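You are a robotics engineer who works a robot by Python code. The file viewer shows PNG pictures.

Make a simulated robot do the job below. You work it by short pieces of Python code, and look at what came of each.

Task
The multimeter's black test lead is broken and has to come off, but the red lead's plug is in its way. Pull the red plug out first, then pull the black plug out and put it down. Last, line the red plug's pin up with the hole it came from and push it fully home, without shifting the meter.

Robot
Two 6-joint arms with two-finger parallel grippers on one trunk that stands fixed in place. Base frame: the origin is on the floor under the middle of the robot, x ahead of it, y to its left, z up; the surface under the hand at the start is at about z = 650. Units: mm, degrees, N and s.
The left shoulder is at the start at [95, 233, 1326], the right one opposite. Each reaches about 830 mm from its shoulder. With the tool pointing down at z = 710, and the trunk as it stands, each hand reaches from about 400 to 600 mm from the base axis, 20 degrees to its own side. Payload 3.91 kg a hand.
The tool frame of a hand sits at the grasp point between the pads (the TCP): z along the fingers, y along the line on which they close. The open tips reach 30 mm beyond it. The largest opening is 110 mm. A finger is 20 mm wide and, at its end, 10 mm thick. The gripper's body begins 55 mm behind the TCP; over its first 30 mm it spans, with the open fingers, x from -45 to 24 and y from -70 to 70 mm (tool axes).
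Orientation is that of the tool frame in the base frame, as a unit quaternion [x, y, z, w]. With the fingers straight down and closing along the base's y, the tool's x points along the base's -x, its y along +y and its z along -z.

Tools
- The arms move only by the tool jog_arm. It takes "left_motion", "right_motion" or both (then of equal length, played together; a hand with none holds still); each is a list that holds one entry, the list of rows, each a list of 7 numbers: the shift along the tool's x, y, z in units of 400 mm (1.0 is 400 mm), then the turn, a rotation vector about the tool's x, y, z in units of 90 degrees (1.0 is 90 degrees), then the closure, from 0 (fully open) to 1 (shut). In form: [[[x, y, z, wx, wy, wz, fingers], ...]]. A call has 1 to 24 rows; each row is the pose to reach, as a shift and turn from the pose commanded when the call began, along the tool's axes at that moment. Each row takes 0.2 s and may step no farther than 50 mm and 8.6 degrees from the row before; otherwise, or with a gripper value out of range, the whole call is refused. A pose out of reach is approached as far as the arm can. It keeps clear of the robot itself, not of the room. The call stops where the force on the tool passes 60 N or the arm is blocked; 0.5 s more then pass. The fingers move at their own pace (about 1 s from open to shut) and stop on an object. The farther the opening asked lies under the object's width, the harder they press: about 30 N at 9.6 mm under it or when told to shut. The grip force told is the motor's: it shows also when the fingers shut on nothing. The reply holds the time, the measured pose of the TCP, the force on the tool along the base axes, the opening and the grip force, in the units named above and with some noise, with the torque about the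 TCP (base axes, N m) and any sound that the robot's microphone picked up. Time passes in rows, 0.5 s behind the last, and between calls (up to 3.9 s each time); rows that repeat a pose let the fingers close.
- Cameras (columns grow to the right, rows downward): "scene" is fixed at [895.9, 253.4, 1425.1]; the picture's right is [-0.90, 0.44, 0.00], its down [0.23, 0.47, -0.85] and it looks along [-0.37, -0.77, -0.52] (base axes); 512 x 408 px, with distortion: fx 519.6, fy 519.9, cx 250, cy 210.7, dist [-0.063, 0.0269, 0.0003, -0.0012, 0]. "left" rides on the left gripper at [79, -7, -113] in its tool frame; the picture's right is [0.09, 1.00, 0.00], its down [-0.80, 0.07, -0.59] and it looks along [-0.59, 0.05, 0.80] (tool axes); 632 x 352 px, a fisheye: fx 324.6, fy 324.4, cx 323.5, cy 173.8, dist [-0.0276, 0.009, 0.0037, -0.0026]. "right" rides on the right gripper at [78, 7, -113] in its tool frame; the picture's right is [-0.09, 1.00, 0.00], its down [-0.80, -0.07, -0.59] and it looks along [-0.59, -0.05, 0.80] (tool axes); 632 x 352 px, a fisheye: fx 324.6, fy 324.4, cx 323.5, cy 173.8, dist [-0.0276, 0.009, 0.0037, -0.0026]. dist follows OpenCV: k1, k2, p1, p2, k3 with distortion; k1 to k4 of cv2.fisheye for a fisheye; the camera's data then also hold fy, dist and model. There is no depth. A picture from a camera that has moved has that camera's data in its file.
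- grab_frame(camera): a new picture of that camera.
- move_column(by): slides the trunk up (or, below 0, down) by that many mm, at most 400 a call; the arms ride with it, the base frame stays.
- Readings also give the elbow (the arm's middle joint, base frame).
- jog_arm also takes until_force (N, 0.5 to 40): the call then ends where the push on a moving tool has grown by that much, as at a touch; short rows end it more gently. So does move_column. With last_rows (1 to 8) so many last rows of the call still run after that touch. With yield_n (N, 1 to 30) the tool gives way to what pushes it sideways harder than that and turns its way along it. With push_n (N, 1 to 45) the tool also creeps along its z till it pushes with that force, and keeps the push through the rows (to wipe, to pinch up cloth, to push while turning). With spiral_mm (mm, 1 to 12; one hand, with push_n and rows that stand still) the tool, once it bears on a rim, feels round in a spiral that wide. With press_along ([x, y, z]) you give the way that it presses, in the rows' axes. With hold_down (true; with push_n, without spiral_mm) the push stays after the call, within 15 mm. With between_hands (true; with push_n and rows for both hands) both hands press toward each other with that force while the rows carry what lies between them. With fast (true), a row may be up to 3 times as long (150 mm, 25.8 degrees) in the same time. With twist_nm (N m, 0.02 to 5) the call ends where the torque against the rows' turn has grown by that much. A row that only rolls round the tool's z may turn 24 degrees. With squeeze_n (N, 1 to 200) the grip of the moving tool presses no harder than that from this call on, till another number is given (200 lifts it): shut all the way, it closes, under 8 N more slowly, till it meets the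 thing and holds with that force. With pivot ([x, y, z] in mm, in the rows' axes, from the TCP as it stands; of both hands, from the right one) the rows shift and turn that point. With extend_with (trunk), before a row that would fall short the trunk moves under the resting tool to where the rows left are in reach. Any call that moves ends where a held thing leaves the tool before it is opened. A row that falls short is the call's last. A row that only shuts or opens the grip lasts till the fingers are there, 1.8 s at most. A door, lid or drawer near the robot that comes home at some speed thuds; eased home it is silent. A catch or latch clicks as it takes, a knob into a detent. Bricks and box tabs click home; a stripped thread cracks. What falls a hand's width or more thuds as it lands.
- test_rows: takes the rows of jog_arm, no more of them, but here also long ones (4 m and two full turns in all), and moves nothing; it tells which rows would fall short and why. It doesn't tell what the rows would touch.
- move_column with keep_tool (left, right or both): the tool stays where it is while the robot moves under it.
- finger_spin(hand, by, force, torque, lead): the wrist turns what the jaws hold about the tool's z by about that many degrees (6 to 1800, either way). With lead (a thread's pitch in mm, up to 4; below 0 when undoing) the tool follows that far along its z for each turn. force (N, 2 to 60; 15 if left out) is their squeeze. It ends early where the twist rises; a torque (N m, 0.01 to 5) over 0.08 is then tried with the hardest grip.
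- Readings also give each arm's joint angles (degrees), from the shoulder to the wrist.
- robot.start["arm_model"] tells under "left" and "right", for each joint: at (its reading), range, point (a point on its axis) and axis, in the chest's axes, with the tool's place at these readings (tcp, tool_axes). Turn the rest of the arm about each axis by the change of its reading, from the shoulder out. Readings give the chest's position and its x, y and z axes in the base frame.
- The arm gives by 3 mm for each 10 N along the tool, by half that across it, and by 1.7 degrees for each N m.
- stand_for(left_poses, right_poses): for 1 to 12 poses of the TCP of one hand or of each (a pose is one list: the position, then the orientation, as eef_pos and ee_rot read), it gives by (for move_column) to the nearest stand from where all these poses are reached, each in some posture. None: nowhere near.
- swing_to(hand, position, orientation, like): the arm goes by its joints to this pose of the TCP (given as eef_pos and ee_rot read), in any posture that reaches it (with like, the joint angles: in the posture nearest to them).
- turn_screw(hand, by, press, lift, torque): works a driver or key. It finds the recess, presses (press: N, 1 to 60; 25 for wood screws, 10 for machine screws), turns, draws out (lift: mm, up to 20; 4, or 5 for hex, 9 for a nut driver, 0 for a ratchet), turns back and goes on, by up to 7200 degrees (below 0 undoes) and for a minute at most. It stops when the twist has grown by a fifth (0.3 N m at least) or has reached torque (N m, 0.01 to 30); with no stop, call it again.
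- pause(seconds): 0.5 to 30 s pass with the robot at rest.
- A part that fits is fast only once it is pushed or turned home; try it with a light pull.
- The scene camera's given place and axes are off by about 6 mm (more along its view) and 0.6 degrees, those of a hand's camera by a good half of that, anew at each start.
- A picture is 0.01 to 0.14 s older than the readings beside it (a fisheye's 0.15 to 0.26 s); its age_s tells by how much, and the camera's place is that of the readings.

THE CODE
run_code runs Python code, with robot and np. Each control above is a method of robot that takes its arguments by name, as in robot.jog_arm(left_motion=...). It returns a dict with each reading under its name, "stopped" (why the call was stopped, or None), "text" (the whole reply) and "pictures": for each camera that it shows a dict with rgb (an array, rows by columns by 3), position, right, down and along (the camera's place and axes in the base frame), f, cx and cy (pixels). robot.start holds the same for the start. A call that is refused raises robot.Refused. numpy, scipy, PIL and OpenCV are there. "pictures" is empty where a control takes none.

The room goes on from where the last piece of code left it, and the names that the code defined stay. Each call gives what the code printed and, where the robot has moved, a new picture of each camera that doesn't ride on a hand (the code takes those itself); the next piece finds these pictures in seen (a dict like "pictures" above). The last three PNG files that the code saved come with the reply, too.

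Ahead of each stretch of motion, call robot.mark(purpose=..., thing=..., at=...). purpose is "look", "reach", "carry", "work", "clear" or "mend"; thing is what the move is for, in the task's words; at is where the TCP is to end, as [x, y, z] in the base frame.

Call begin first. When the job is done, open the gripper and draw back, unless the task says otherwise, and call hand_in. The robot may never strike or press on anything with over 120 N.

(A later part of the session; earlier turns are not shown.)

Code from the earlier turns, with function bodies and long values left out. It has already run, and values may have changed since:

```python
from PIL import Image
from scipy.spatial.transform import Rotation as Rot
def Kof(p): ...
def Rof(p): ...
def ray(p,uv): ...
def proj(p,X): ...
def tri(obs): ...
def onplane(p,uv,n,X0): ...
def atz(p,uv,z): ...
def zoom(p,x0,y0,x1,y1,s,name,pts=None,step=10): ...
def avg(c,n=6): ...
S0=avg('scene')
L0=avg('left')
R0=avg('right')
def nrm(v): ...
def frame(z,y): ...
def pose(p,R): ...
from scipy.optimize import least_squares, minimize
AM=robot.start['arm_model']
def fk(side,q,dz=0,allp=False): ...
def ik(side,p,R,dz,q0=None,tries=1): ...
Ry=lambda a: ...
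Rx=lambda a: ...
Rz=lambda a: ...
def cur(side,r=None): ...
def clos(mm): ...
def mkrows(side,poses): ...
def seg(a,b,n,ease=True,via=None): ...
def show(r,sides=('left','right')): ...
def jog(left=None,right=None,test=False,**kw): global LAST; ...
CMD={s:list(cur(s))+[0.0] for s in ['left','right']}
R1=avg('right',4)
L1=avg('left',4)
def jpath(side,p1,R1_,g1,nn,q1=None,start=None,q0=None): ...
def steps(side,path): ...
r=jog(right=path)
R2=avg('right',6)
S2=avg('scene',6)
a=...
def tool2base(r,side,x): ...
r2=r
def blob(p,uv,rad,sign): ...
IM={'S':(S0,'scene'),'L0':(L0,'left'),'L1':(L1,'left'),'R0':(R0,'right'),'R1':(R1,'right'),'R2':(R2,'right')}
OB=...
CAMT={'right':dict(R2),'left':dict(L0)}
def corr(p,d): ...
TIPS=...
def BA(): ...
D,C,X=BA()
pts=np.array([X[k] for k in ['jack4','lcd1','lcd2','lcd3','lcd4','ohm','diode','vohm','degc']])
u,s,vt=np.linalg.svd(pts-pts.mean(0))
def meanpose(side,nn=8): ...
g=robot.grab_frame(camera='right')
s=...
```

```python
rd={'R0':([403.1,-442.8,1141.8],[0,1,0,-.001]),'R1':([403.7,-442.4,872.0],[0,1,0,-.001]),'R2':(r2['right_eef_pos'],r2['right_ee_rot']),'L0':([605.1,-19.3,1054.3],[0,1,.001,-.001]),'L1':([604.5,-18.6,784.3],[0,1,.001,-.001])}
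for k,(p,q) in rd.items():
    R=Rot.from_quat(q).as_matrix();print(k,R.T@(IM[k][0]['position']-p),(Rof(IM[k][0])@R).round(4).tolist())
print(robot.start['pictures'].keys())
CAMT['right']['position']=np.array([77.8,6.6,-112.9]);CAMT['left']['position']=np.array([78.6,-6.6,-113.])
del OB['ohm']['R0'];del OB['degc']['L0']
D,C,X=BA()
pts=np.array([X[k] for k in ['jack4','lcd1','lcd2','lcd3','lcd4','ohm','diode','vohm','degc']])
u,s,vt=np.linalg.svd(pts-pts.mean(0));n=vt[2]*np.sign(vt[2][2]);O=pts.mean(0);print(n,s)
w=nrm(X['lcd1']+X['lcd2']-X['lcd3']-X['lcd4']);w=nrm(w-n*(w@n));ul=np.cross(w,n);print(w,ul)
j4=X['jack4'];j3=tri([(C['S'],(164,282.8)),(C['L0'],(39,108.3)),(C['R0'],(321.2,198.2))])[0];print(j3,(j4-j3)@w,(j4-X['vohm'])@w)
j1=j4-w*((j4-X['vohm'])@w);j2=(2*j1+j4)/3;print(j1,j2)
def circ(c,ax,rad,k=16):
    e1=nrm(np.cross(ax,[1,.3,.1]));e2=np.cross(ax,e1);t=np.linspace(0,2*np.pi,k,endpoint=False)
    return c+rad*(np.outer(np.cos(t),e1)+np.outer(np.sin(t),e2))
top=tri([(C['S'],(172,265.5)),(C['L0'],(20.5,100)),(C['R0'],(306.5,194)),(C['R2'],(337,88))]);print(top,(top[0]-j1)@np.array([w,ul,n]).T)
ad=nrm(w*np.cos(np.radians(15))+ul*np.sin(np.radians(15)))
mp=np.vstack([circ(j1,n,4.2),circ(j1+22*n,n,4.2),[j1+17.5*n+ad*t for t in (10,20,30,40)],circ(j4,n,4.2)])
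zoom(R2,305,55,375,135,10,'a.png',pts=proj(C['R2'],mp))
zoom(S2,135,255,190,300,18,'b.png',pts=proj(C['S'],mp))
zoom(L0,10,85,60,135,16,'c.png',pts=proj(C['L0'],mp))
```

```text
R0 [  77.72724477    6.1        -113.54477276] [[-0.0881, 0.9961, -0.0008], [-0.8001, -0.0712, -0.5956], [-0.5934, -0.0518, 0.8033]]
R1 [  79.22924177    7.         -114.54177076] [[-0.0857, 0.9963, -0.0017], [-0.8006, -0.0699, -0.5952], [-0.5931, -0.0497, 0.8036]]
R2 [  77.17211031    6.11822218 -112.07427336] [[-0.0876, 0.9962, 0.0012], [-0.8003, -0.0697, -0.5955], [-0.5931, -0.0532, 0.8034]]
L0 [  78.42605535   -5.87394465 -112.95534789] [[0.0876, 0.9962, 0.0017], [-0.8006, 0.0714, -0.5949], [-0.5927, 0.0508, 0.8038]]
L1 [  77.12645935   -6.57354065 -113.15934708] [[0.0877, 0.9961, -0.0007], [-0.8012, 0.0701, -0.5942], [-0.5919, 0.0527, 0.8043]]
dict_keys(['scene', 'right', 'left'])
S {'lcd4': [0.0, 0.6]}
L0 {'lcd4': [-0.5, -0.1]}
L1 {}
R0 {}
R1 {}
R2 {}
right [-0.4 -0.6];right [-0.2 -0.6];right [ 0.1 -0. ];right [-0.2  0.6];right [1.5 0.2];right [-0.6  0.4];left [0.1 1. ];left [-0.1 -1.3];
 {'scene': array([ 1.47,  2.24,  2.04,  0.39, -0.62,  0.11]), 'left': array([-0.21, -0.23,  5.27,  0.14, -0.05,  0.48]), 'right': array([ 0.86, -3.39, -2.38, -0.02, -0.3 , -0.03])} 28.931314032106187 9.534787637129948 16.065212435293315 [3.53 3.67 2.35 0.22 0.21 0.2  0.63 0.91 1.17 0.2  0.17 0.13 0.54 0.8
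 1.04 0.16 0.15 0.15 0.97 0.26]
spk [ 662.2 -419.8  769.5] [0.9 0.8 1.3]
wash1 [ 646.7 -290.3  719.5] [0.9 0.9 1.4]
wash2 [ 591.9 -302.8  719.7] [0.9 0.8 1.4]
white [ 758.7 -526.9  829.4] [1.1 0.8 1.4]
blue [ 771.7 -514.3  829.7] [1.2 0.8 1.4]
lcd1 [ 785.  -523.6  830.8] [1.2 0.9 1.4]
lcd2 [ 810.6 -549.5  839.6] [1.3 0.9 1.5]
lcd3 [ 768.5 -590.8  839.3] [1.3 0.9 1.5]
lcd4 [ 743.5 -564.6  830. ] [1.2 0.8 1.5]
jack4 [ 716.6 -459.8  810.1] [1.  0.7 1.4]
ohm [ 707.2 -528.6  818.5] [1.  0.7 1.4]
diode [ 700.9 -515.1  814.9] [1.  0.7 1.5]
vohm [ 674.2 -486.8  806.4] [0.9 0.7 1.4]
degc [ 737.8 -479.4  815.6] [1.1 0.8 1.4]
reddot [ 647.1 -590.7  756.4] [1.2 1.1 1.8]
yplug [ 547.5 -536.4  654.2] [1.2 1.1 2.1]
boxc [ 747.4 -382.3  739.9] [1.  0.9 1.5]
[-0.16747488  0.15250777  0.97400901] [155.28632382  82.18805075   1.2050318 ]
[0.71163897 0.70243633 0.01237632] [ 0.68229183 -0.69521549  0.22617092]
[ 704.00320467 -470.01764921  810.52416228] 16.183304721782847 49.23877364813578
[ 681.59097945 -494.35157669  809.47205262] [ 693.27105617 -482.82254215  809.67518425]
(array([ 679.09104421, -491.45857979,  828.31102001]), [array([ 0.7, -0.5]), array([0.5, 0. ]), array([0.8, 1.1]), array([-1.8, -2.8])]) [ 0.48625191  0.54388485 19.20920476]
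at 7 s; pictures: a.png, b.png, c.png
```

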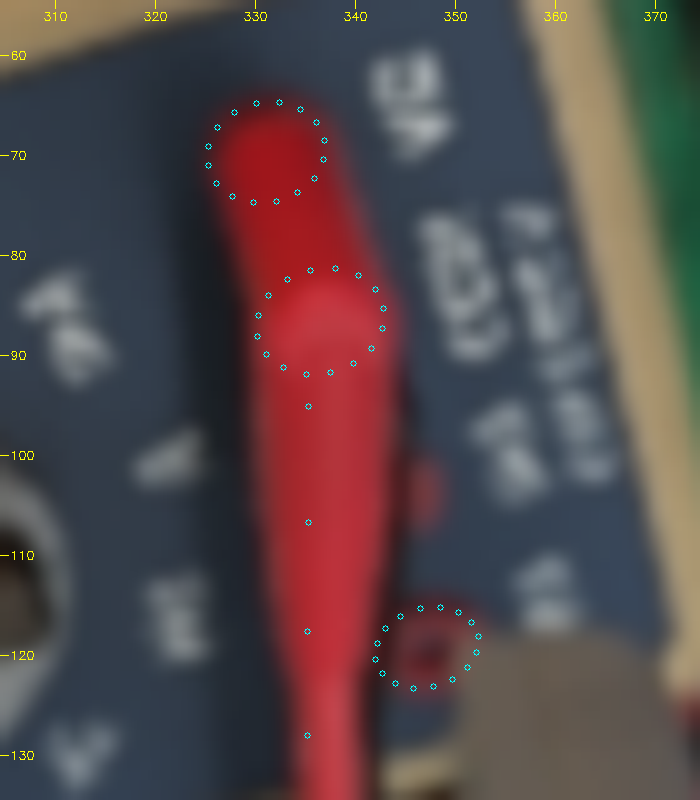

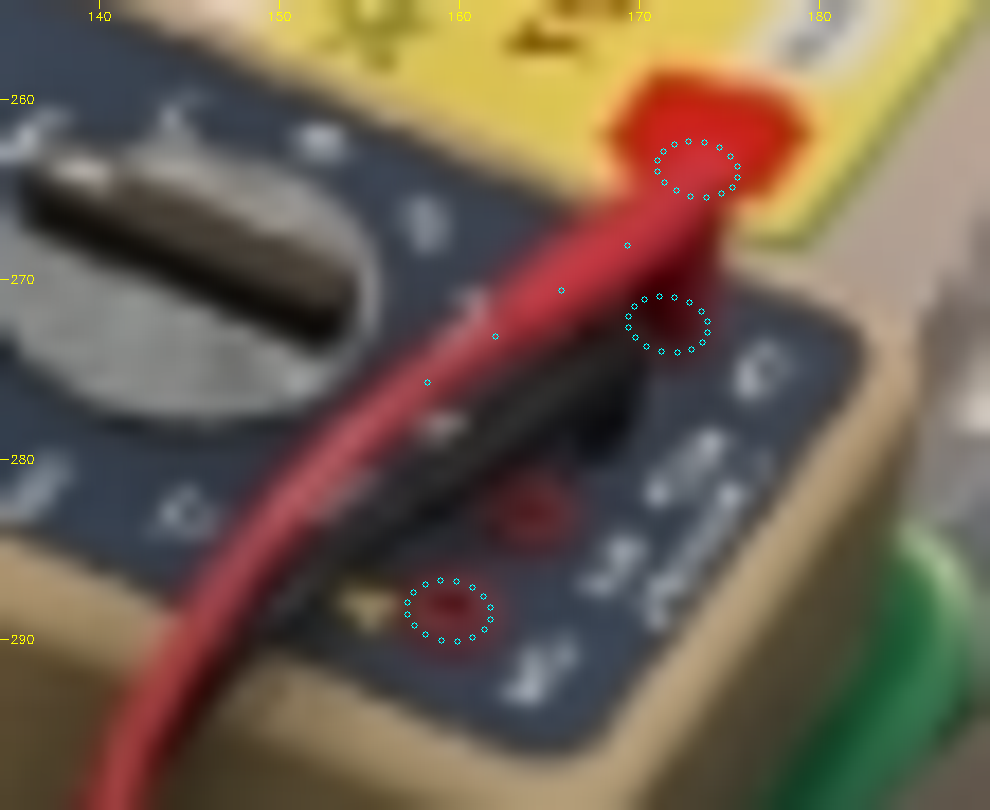

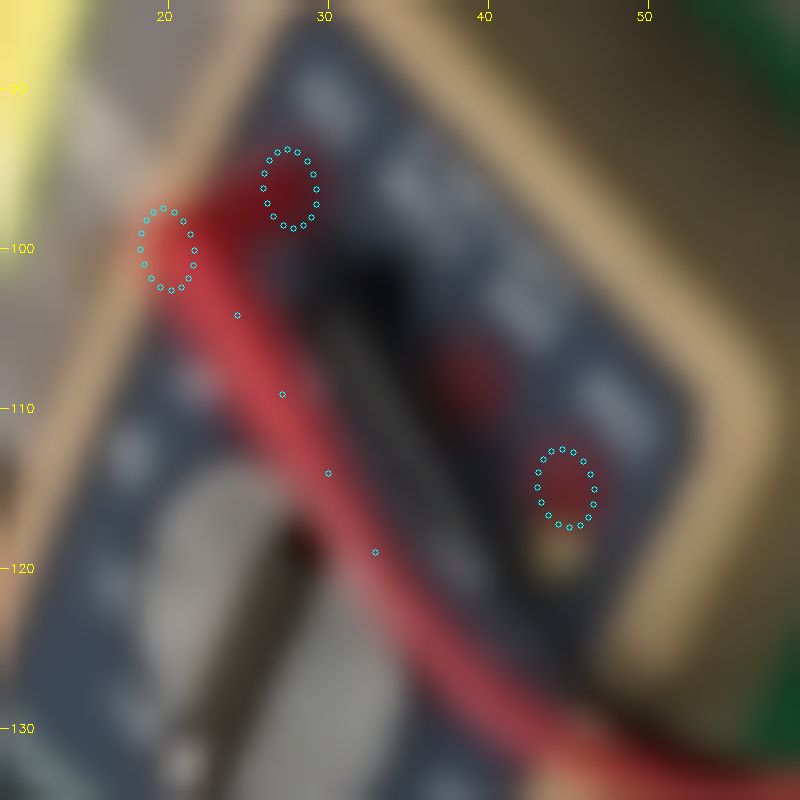

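```python
j1=j1-0.5*ul;j2=(2*j1+j4)/3
MF=np.array([w,ul,n])
def mc(x): return ((np.array(x)-j1)@MF.T).round(1)
print(np.linalg.det(MF))
for k,o in {'knobend':[('S',(152.8,270.5)),('L0',(27.7,118.5)),('R0',(307.7,209.8)),('R2',(307,114.5))],
 'blackhead':[('S',(168,275.3)),('L0',(30.5,104))],'blackarm':[('S',(156,283.3)),('L0',(39.5,120))],'redarm':[('S',(160,273.7)),('L0',(29.5,116)),('R2',(337.3,123))]}.items():
    x,e=tri([(C[i],uv) for i,uv in o]);print(k,mc(x),e)
for h in (0,3,6): print(h,[mc(onplane(C['R2'],uv,n,j1+h*n)) for uv in [(311,113),(258.5,115),(283,94)]],[mc(onplane(C['S'],uv,n,j1+h*n)) for uv in [(155.5,271),(133.7,269.5)]])
ad=nrm(w*np.cos(np.radians(12))+ul*np.sin(np.radians(12)));bd=np.cross(n,ad)
Rg=frame(-n,bd)@Ry(-10)
pg=j1+3.5*ad+14.5*n-30*Rg[:,2]
print(pg,Rg.round(3))
path=seg(CMD['right'],(pg,Rg,clos(22)),9,via=pg+35*n);steps('right',path);print(jog(right=path,test=True))
```

```text
-1.0
knobend [24.3 27.7  9.3] [array([0.3, 0.4]), array([-0.4,  0.7]), array([ 0.2, -0.3]), array([-0.6, -0.4])]
blackhead [16.4  1.   6.7] [array([-0.1, -0.4]), array([ 0.3, -0.1])]
blackarm [47.6  9.5  7.6] [array([-0.1, -0.4]), array([ 0.3, -0.1])]
redarm [32.3  9.2 19.7] [array([ 0.8, -0.5]), array([0.8, 0.3]), array([-1.6,  0.3])]
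0 [array([31.9, 25.5, -0. ]), array([17.5, 63.1, -0. ]), array([ 6.8, 39. , -0. ])] [array([13.1, 27.6, -0. ]), array([31.8, 62.9,  0. ])]
3 [array([29.6, 25.1,  3. ]), array([15.4, 62.2,  3. ]), array([ 4.9, 38.4,  3. ])] [array([16. , 26.4,  3. ]), array([34.7, 61.6,  3. ])]
6 [array([27.2, 24.7,  6. ]), array([13.2, 61.2,  6. ]), array([ 2.9, 37.8,  6. ])] [array([19. , 25.2,  6. ]), array([37.6, 60.3,  6. ])]
[ 672.44111088 -488.21432862  852.15736782] [[-0.796 -0.519  0.31 ]
 [-0.561  0.826 -0.056]
 [-0.227 -0.219 -0.949]]
[ 663. -501.  910.] [ 0.29  0.07 -0.95] 4.4 0.5
[ 664. -497.  904.] [ 0.3   0.05 -0.95] 6.7 0.8
[ 665. -494.  897.] [ 0.3   0.04 -0.95] 8.1 1.0
[ 666. -491.  889.] [ 0.3   0.02 -0.95] 9.0 1.1
[ 668. -488.  880.] [ 0.3   0.   -0.95] 9.2 1.1
[ 669. -487.  871.] [ 0.31 -0.02 -0.95] 9.0 1.1
[ 671. -487.  863.] [ 0.31 -0.03 -0.95] 8.2 1.0
[ 672. -488.  857.] [ 0.31 -0.05 -0.95] 6.7 0.8
[ 672. -488.  852.] [ 0.31 -0.06 -0.95] 4.5 0.5
every row is in reach
at 7 s; pictures: scene
```

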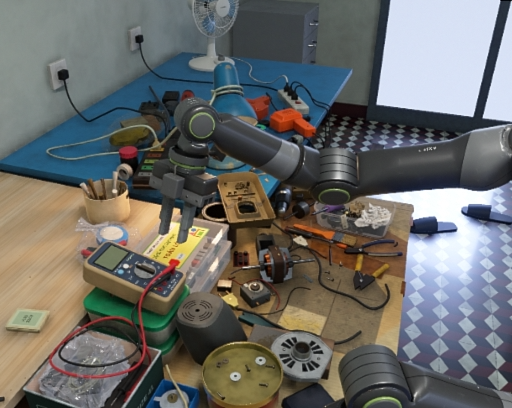

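```python
robot.mark(purpose='reach',thing='red plug',at=pg.tolist())
r=jog(right=path);r3=r
def shot(c,nn=5): return corr(avg(c,nn),D[c])
R3=avg('right');S3=avg('scene');c3=corr(R3,D['right'])
def plugpts(b,h=19.5): return np.vstack([circ(b,n,4.5),circ(b+h*n,n,4.5),[b+h*n+ad*t for t in (10,20,30)]])
zoom(R3,260,85,390,195,8,'a.png',pts=proj(c3,plugpts(j1)))
zoom(S3,130,225,210,305,12,'b.png')
```

```text
right err [-1.8  0.   1.2] [ 0.07 -0.06  0.17]
t 9.5 stopped: None
right [670.6, -488.2, 853.4] [-0.287, 0.944, -0.072, 0.143] F [0.6, -1.3, -0.2] T [0.01, 0.0, 0.0] open 23.9 grip 0.1 q [50.0, 41.7, 0.0, 63.3, 33.6, -99.0, -40.3]
["right joints allow a turn about the tool's z of: [210.0, -130.0]", 'trunk travel left (down, up): [-543.0, 397.0]', 'chest position: [5.2, -1.8, 1049.2]']
at 10 s; pictures: scene, a.png, b.png
```

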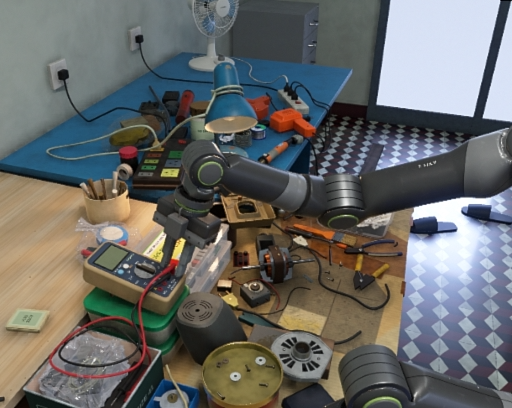

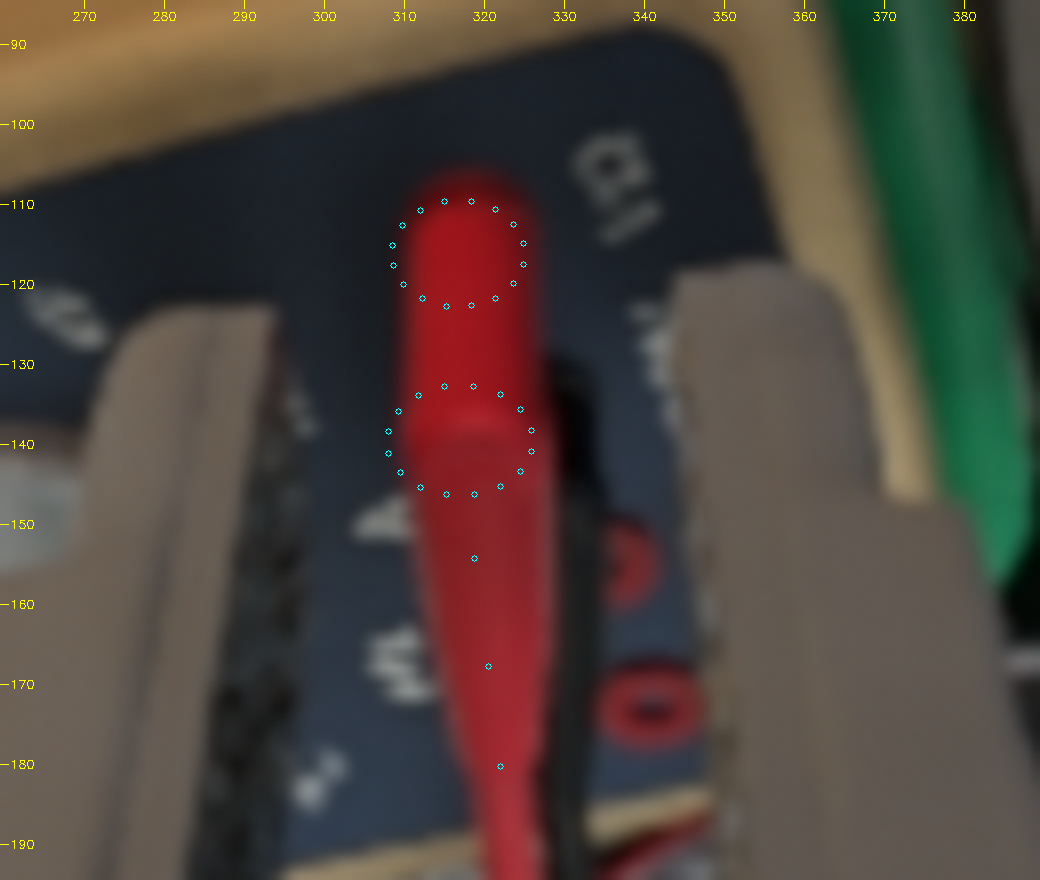

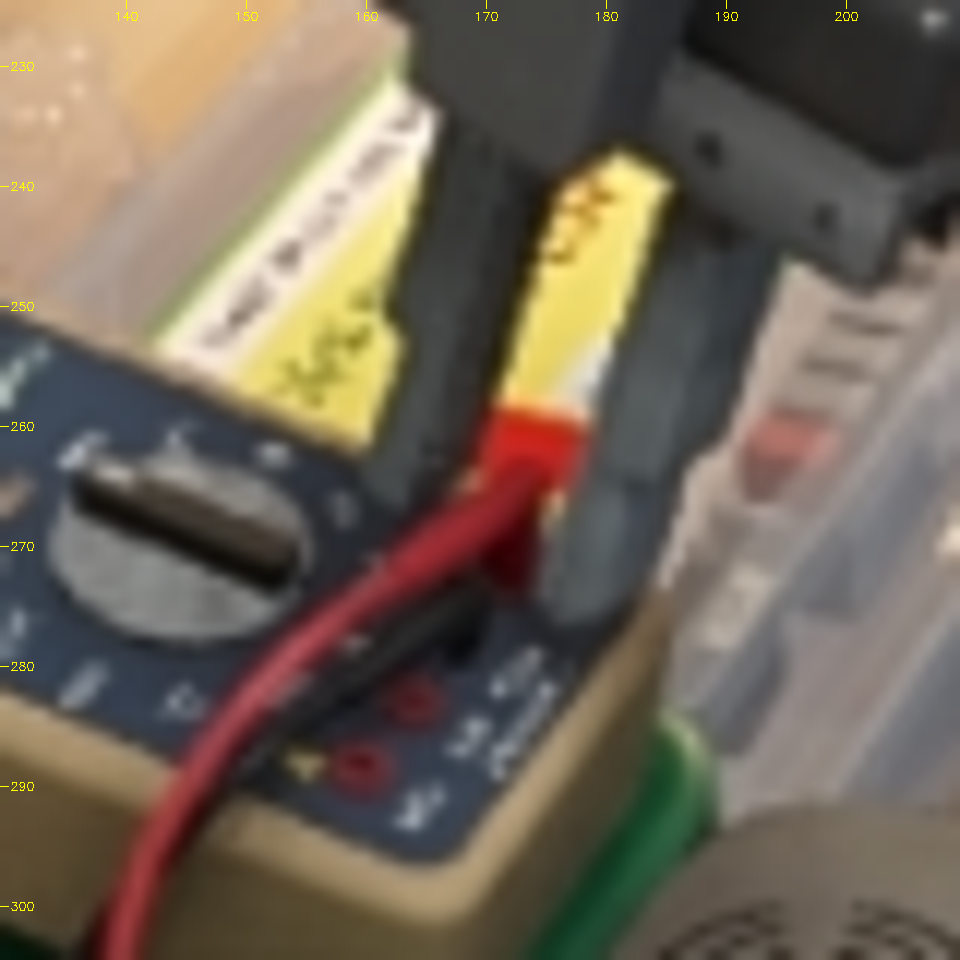

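```python
IM['R3']=(R3,'right')
for k,rad in [('ohm',8),('diode',8),('vohm',10),('white',10)]:
    uv=proj(c3,X[k])[0]+[1,-2];OB[k]['R3']=blob(R3,uv,rad,1);print(k,uv,OB[k]['R3'])
OB['spk']['R3']=blob(R3,proj(c3,X['spk'])[0]+[1,-2],8,-1);OB['jack4']['R3']=(340.9,172.7)
D,C,X=BA()
def toolpose(c,side='right'):
    ct=corr(CAMT[side],D[side]);R=Rof(c).T@Rof(ct);return c['position']-R@ct['position'],R
p,R=toolpose(C['R3']);print(p,[mc(p+R@[x,0,29.5]) for x in (-10,0,10)])
zoom(R3,130,40,560,220,3,'a.png',pts=proj(C['R3'],list(X.values())),step=20)
zoom(S3,150,250,195,290,20,'b.png',pts=proj(C['S'],[p+R@[x,y,29.5] for x in (-10,10) for y in (-19,-12,12,19)]))
```

```text
ohm [241.16077689 125.92204015] (np.float64(242.19), np.float64(125.3))
diode [267.61033292 125.34252967] (np.float64(270.02), np.float64(125.79))
vohm [336.54393094 108.92449581] (np.float64(336.73), np.float64(106.79))
white [218.95511328 183.80374141] (np.float64(219.29), np.float64(183.63))
S {'lcd4': [0.0, 0.6]}
L0 {'lcd4': [-0.5, -0.1]}
L1 {}
R0 {'diode': [0.5, 0.1]}
R1 {}
R2 {'diode': [0.9, 0.4]}
R3 {'diode': [-0.6, -0.5]}
right [-0.3 -0.5];right [-0.1 -0.4];right [ 0.2 -0.3];right [-0.1  0.4];right [1.6 0.2];right [-0.5  0.3];left [-0.   1.3];left [-0.1 -1.3];
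 {'scene': array([ 1.24,  2.66,  2.41,  0.4 , -0.65,  0.15]), 'left': array([-0.31, -0.32,  5.59,  0.07, -0.08,  0.4 ]), 'right': array([ 0.79, -3.2 , -2.11, -0.15, -0.29, -0.13])} 29.19092060770487 9.54503697174869 28.94432951682529 [3.54 3.7  2.33 0.22 0.21 0.2  0.62 0.9  1.16 0.19 0.16 0.12 0.52 0.77
 1.   0.15 0.15 0.15 0.92 0.25]
spk [ 661.6 -419.9  768.2] [0.8 0.6 1.3]
wash1 [ 646.2 -290.3  718.5] [0.8 0.8 1.3]
wash2 [ 591.3 -302.6  718.8] [0.8 0.8 1.3]
white [ 758.2 -527.1  828.3] [1.1 0.7 1.3]
blue [ 771.2 -514.4  828.5] [1.1 0.7 1.3]
lcd1 [ 784.6 -523.7  829.5] [1.1 0.7 1.3]
lcd2 [ 810.2 -549.6  838.3] [1.2 0.8 1.4]
lcd3 [ 768.1 -590.9  838.2] [1.2 0.8 1.4]
lcd4 [ 743.1 -564.7  828.9] [1.1 0.7 1.4]
jack4 [ 716.2 -459.8  808.9] [0.9 0.6 1.2]
ohm [ 706.7 -528.5  817.5] [1.  0.6 1.3]
diode [ 700.5 -514.5  814. ] [1.  0.6 1.3]
vohm [ 673.7 -487.1  805. ] [0.8 0.6 1.3]
degc [ 737.4 -479.4  814.4] [1.  0.7 1.3]
reddot [ 646.4 -590.8  755.1] [1.1 1.  1.7]
yplug [ 546.8 -536.3  653.2] [1.1 1.  2. ]
boxc [ 746.8 -382.4  738.6] [0.9 0.8 1.3]
[ 670.21594267 -487.86417958  853.38081588] [array([11.8,  1.2, 18.4]), array([ 2.1, -0.8, 16.6]), array([-7.5, -2.9, 14.9])]
at 10 s; pictures: a.png, b.png
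```

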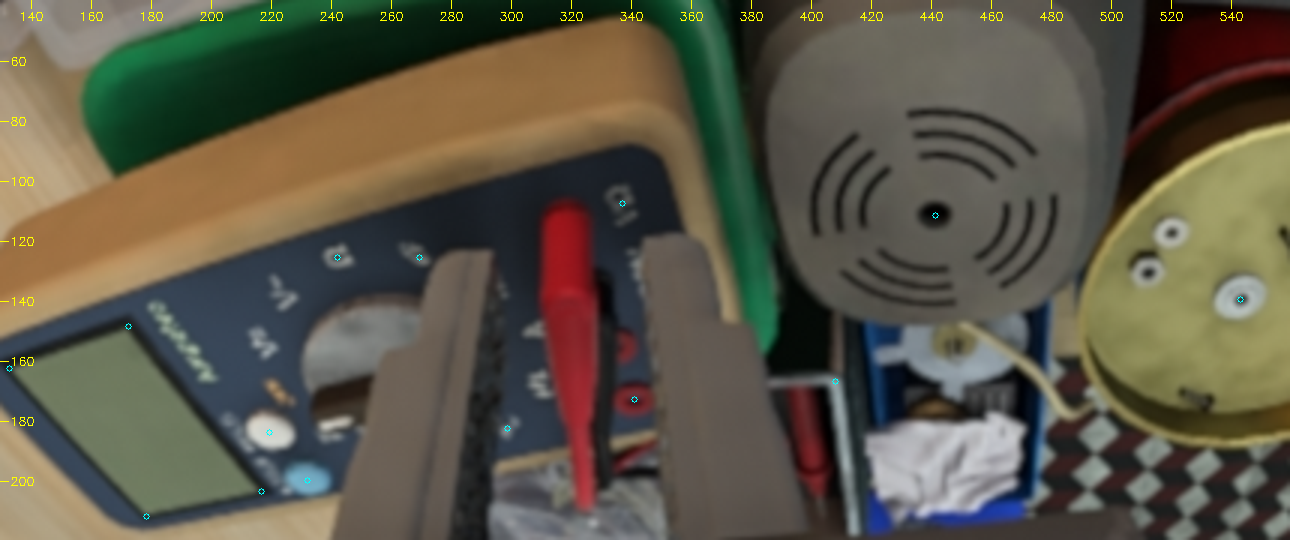

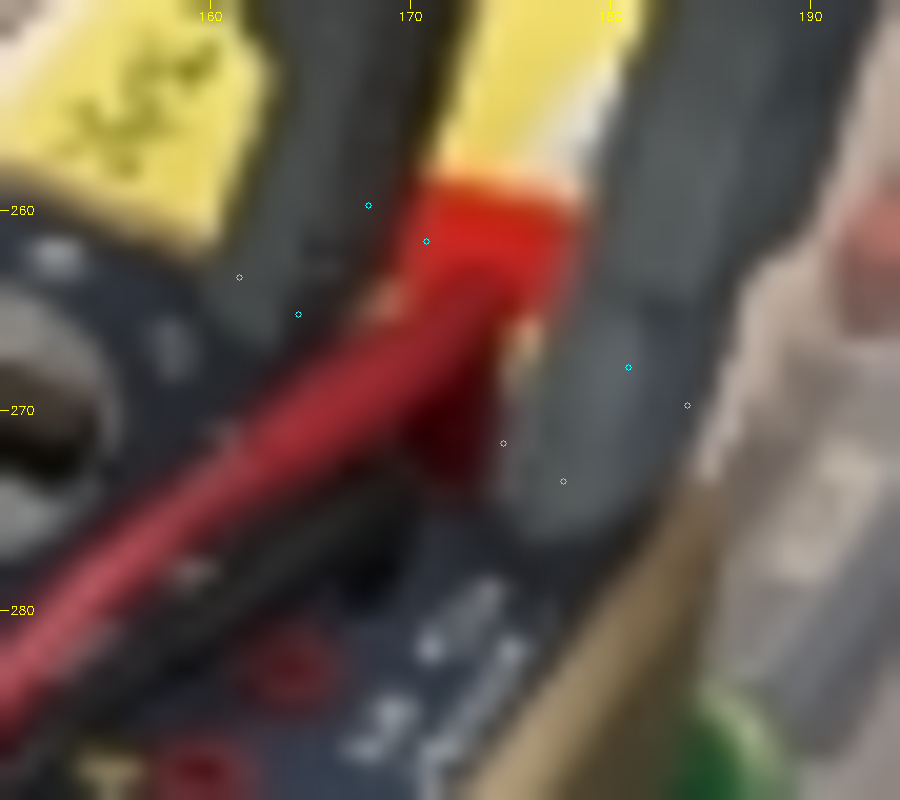

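```python
R3b=avg('right');S3b=avg('scene')
print(R3['position'],R3b['position'],R3b['age_s'])
for k,rad in [('ohm',8),('diode',8),('vohm',10),('white',10)]:
    print(k,OB[k]['R3'],blob(R3b,OB[k]['R3'],rad,1))
print(OB['spk']['R3'],blob(R3b,OB['spk']['R3'],8,-1))
def gam(p,g=.6): return (255*(p['rgb']/255.)**g).astype(np.uint8)
zoom(gam(S3b),150,225,210,290,15,'b.png',pts=proj(C['S'],[p+R@[x,y,29.5] for x in (-10,10) for y in (-22,-12,12,22)]))
zoom(gam(R3b),260,85,390,195,8,'a.png')
```

```text
[ 569.3 -520.   940.4] [ 569.3 -520.   940.4] 0.163
ohm (np.float64(242.19), np.float64(125.3)) (np.float64(242.17), np.float64(125.3))
diode (np.float64(270.02), np.float64(125.79)) (np.float64(276.03), np.float64(129.92))
vohm (np.float64(336.73), np.float64(106.79)) (np.float64(336.74), np.float64(106.79))
white (np.float64(219.29), np.float64(183.63)) (np.float64(219.29), np.float64(183.64))
(np.float64(441.16), np.float64(111.0)) (np.float64(441.18), np.float64(110.98))
at 10 s; pictures: b.png, a.png
```

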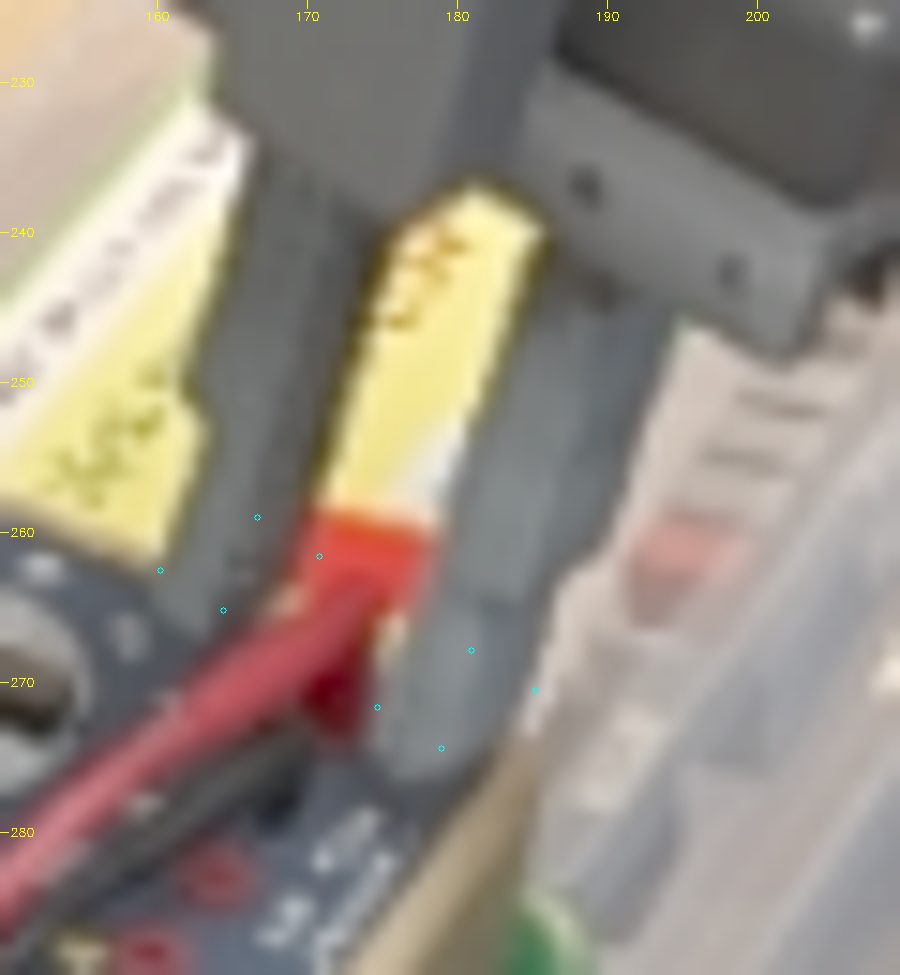

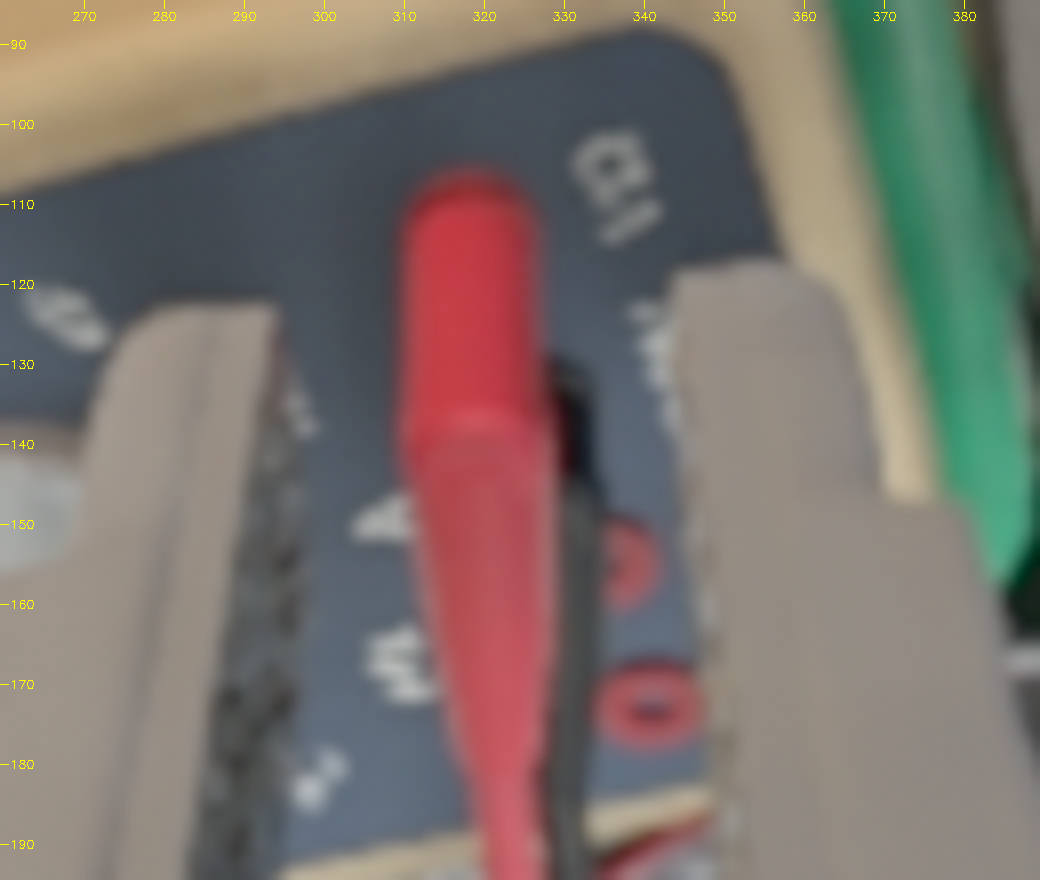

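```python
p0,R0_,_=CMD['right'];PRED=(p0.copy(),R0_.copy())
r=jog(right=[(p0,R0_,1.0)])
R4=avg('right');S4=avg('scene');r4=r
robot.mark(purpose='work',thing='red plug',at=(p0+35*n).tolist())
r=jog(right=[(p0+n*d,R0_,1.0) for d in (1.5,3,4.5,6,7)])
R5=avg('right');S5=avg('scene');r5=r
def pair(ps,box,s,name,g=.7):
    a=np.hstack([np.array(Image.fromarray(gam(p,g)).crop(box).resize(((box[2]-box[0])*s,(box[3]-box[1])*s),Image.BICUBIC)) for p in ps]);Image.fromarray(a).save(name)
pair([R4,R5],(260,60,390,195),5,'a.png');pair([S4,S5],(75,225,205,335),5,'b.png')
def meter_shift(S):
    return [np.round(np.array(blob(S,OB[k]['S'],rad,1))-blob(S0,OB[k]['S'],rad,1),2).tolist() for k,rad in (('white',4),('blue',4))]+[np.round(np.array(blob(S,uv,2.5,1))-blob(S0,uv,2.5,1),2).tolist() for uv in ((164.5,291.7),(136.5,281.7))]
print(meter_shift(S4),meter_shift(S5))
```

```text
right err [-3.3  0.5  0.1] [ 0.09 -0.05  0.03]
t 10.5 stopped: None
right [669.1, -487.7, 852.3] [-0.286, 0.945, -0.072, 0.143] F [0.4, -0.2, 0.1] T [0.02, 0.0, -0.01] open 7.6 grip 30.0 q [50.1, 41.8, 0.0, 63.3, 33.6, -99.2, -40.3]
["right joints allow a turn about the tool's z of: [210.0, -130.0]", 'trunk travel left (down, up): [-543.0, 397.0]', 'chest position: [5.2, -1.9, 1049.2]']
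right err [-2.7  1.2 -0.2] [0.28 0.12 0.06]
t 11.7 stopped: None
right [668.6, -485.9, 858.8] [-0.286, 0.945, -0.07, 0.142] F [0.8, -0.9, -3.1] T [0.11, 0.15, -0.02] open 7.6 grip 30.4 q [50.5, 41.9, 0.0, 63.7, 33.8, -100.1, -40.0]
["right joints allow a turn about the tool's z of: [210.0, -130.0]", 'trunk travel left (down, up): [-543.0, 397.0]', 'chest position: [5.7, -2.3, 1049.1]']
[[0.23, 0.06], [0.27, 0.04], [0.14, 0.03], [0.17, 0.11]] [[0.51, 0.07], [0.8, 0.13], [1.81, -1.55], [1.35, -0.52]]
at 12 s; pictures: scene, a.png, b.png
```

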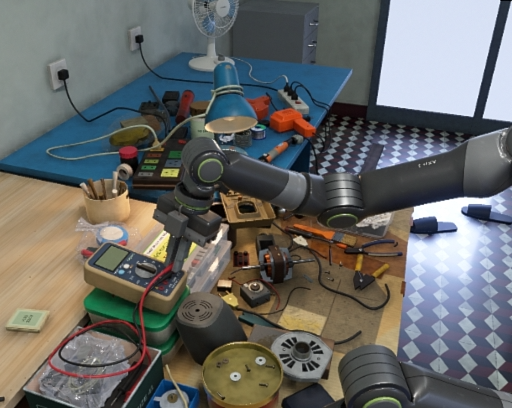

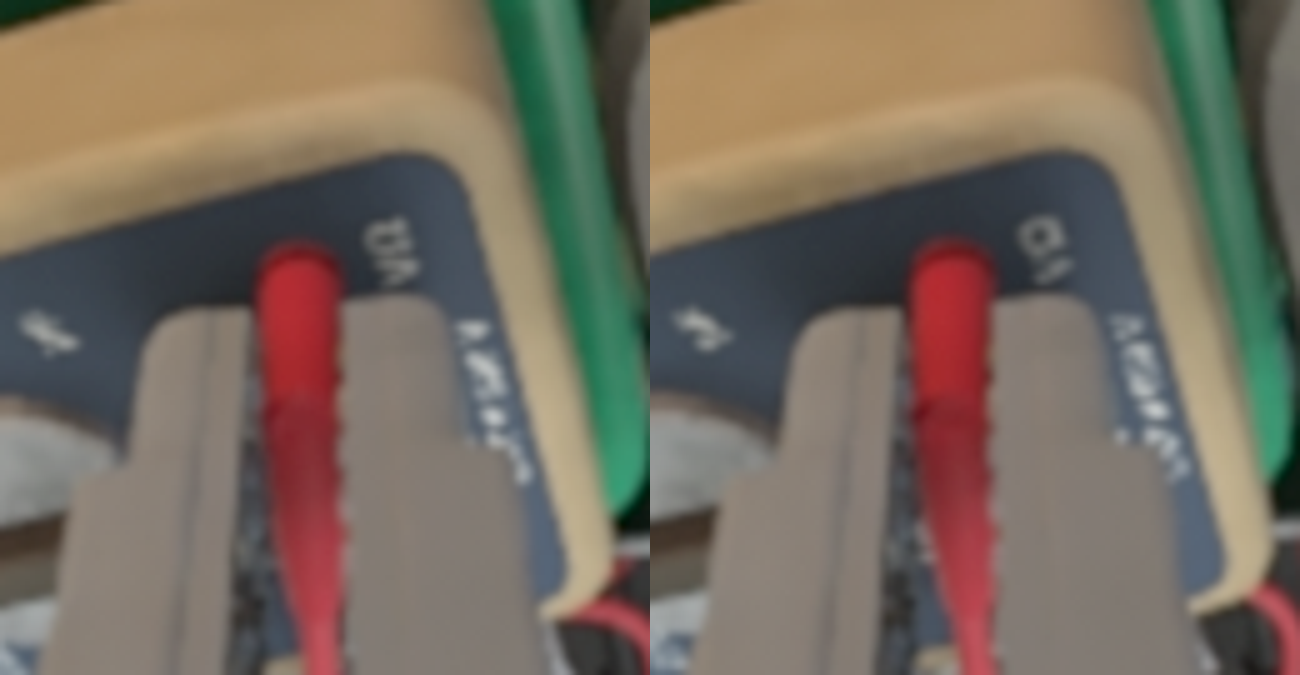

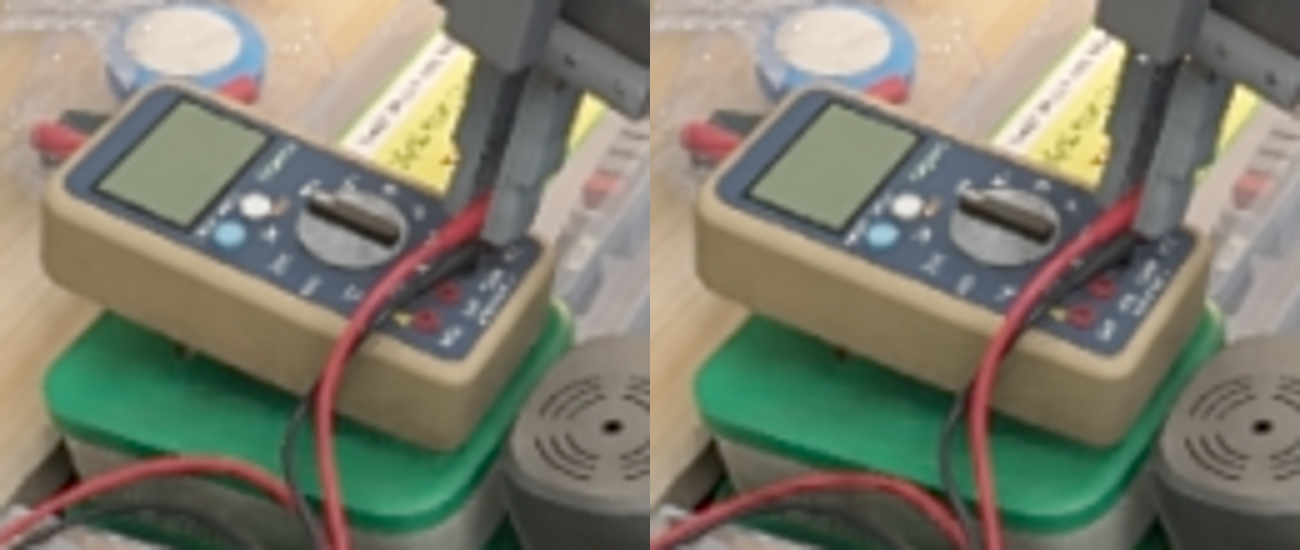

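```python
R6=avg('right');S6=avg('scene')
print(meter_shift(S6))
pair([R4,R6],(270,80,370,160),7,'a.png');pair([S4,S6],(75,225,205,335),5,'b.png',g=.5)
Image.fromarray(np.vstack([gam(R4),gam(R6)])).resize((1264,1408),Image.BICUBIC).save('c.png')
rg=np.array(AM['left']['range'])
tgt=np.array([715,-445,806.])
for dz in [-270,-400,-500,-600,-700,-800]:
    f=lambda q:(lambda p,R:np.linalg.norm(p+30*R[:,2]-tgt))(*fk('left',q,dz))
    s=minimize(f,[90,-20,0,10,80,-30,0],bounds=rg);print(dz,round(s.fun),s.x.round())
```

```text
[[0.52, 0.07], [0.8, 0.13], [1.81, -1.56], [1.35, -0.52]]
-270 129 [ 80. -23.   0.   5.  84. -34.   0.]
-400 98 [ 91. -23.   0.   5.  84. -33.   0.]
-500 80 [ 99. -23.   0.   5.  83. -29.   0.]
-600 71 [107. -23.   0.   6.  80. -22.  -0.]
-700 73 [114. -23.   0.   6.  73. -13.  -0.]
-800 91 [120. -23.   0.   7.  34.  -5.  -0.]
at 12 s; pictures: a.png, b.png, c.png
```

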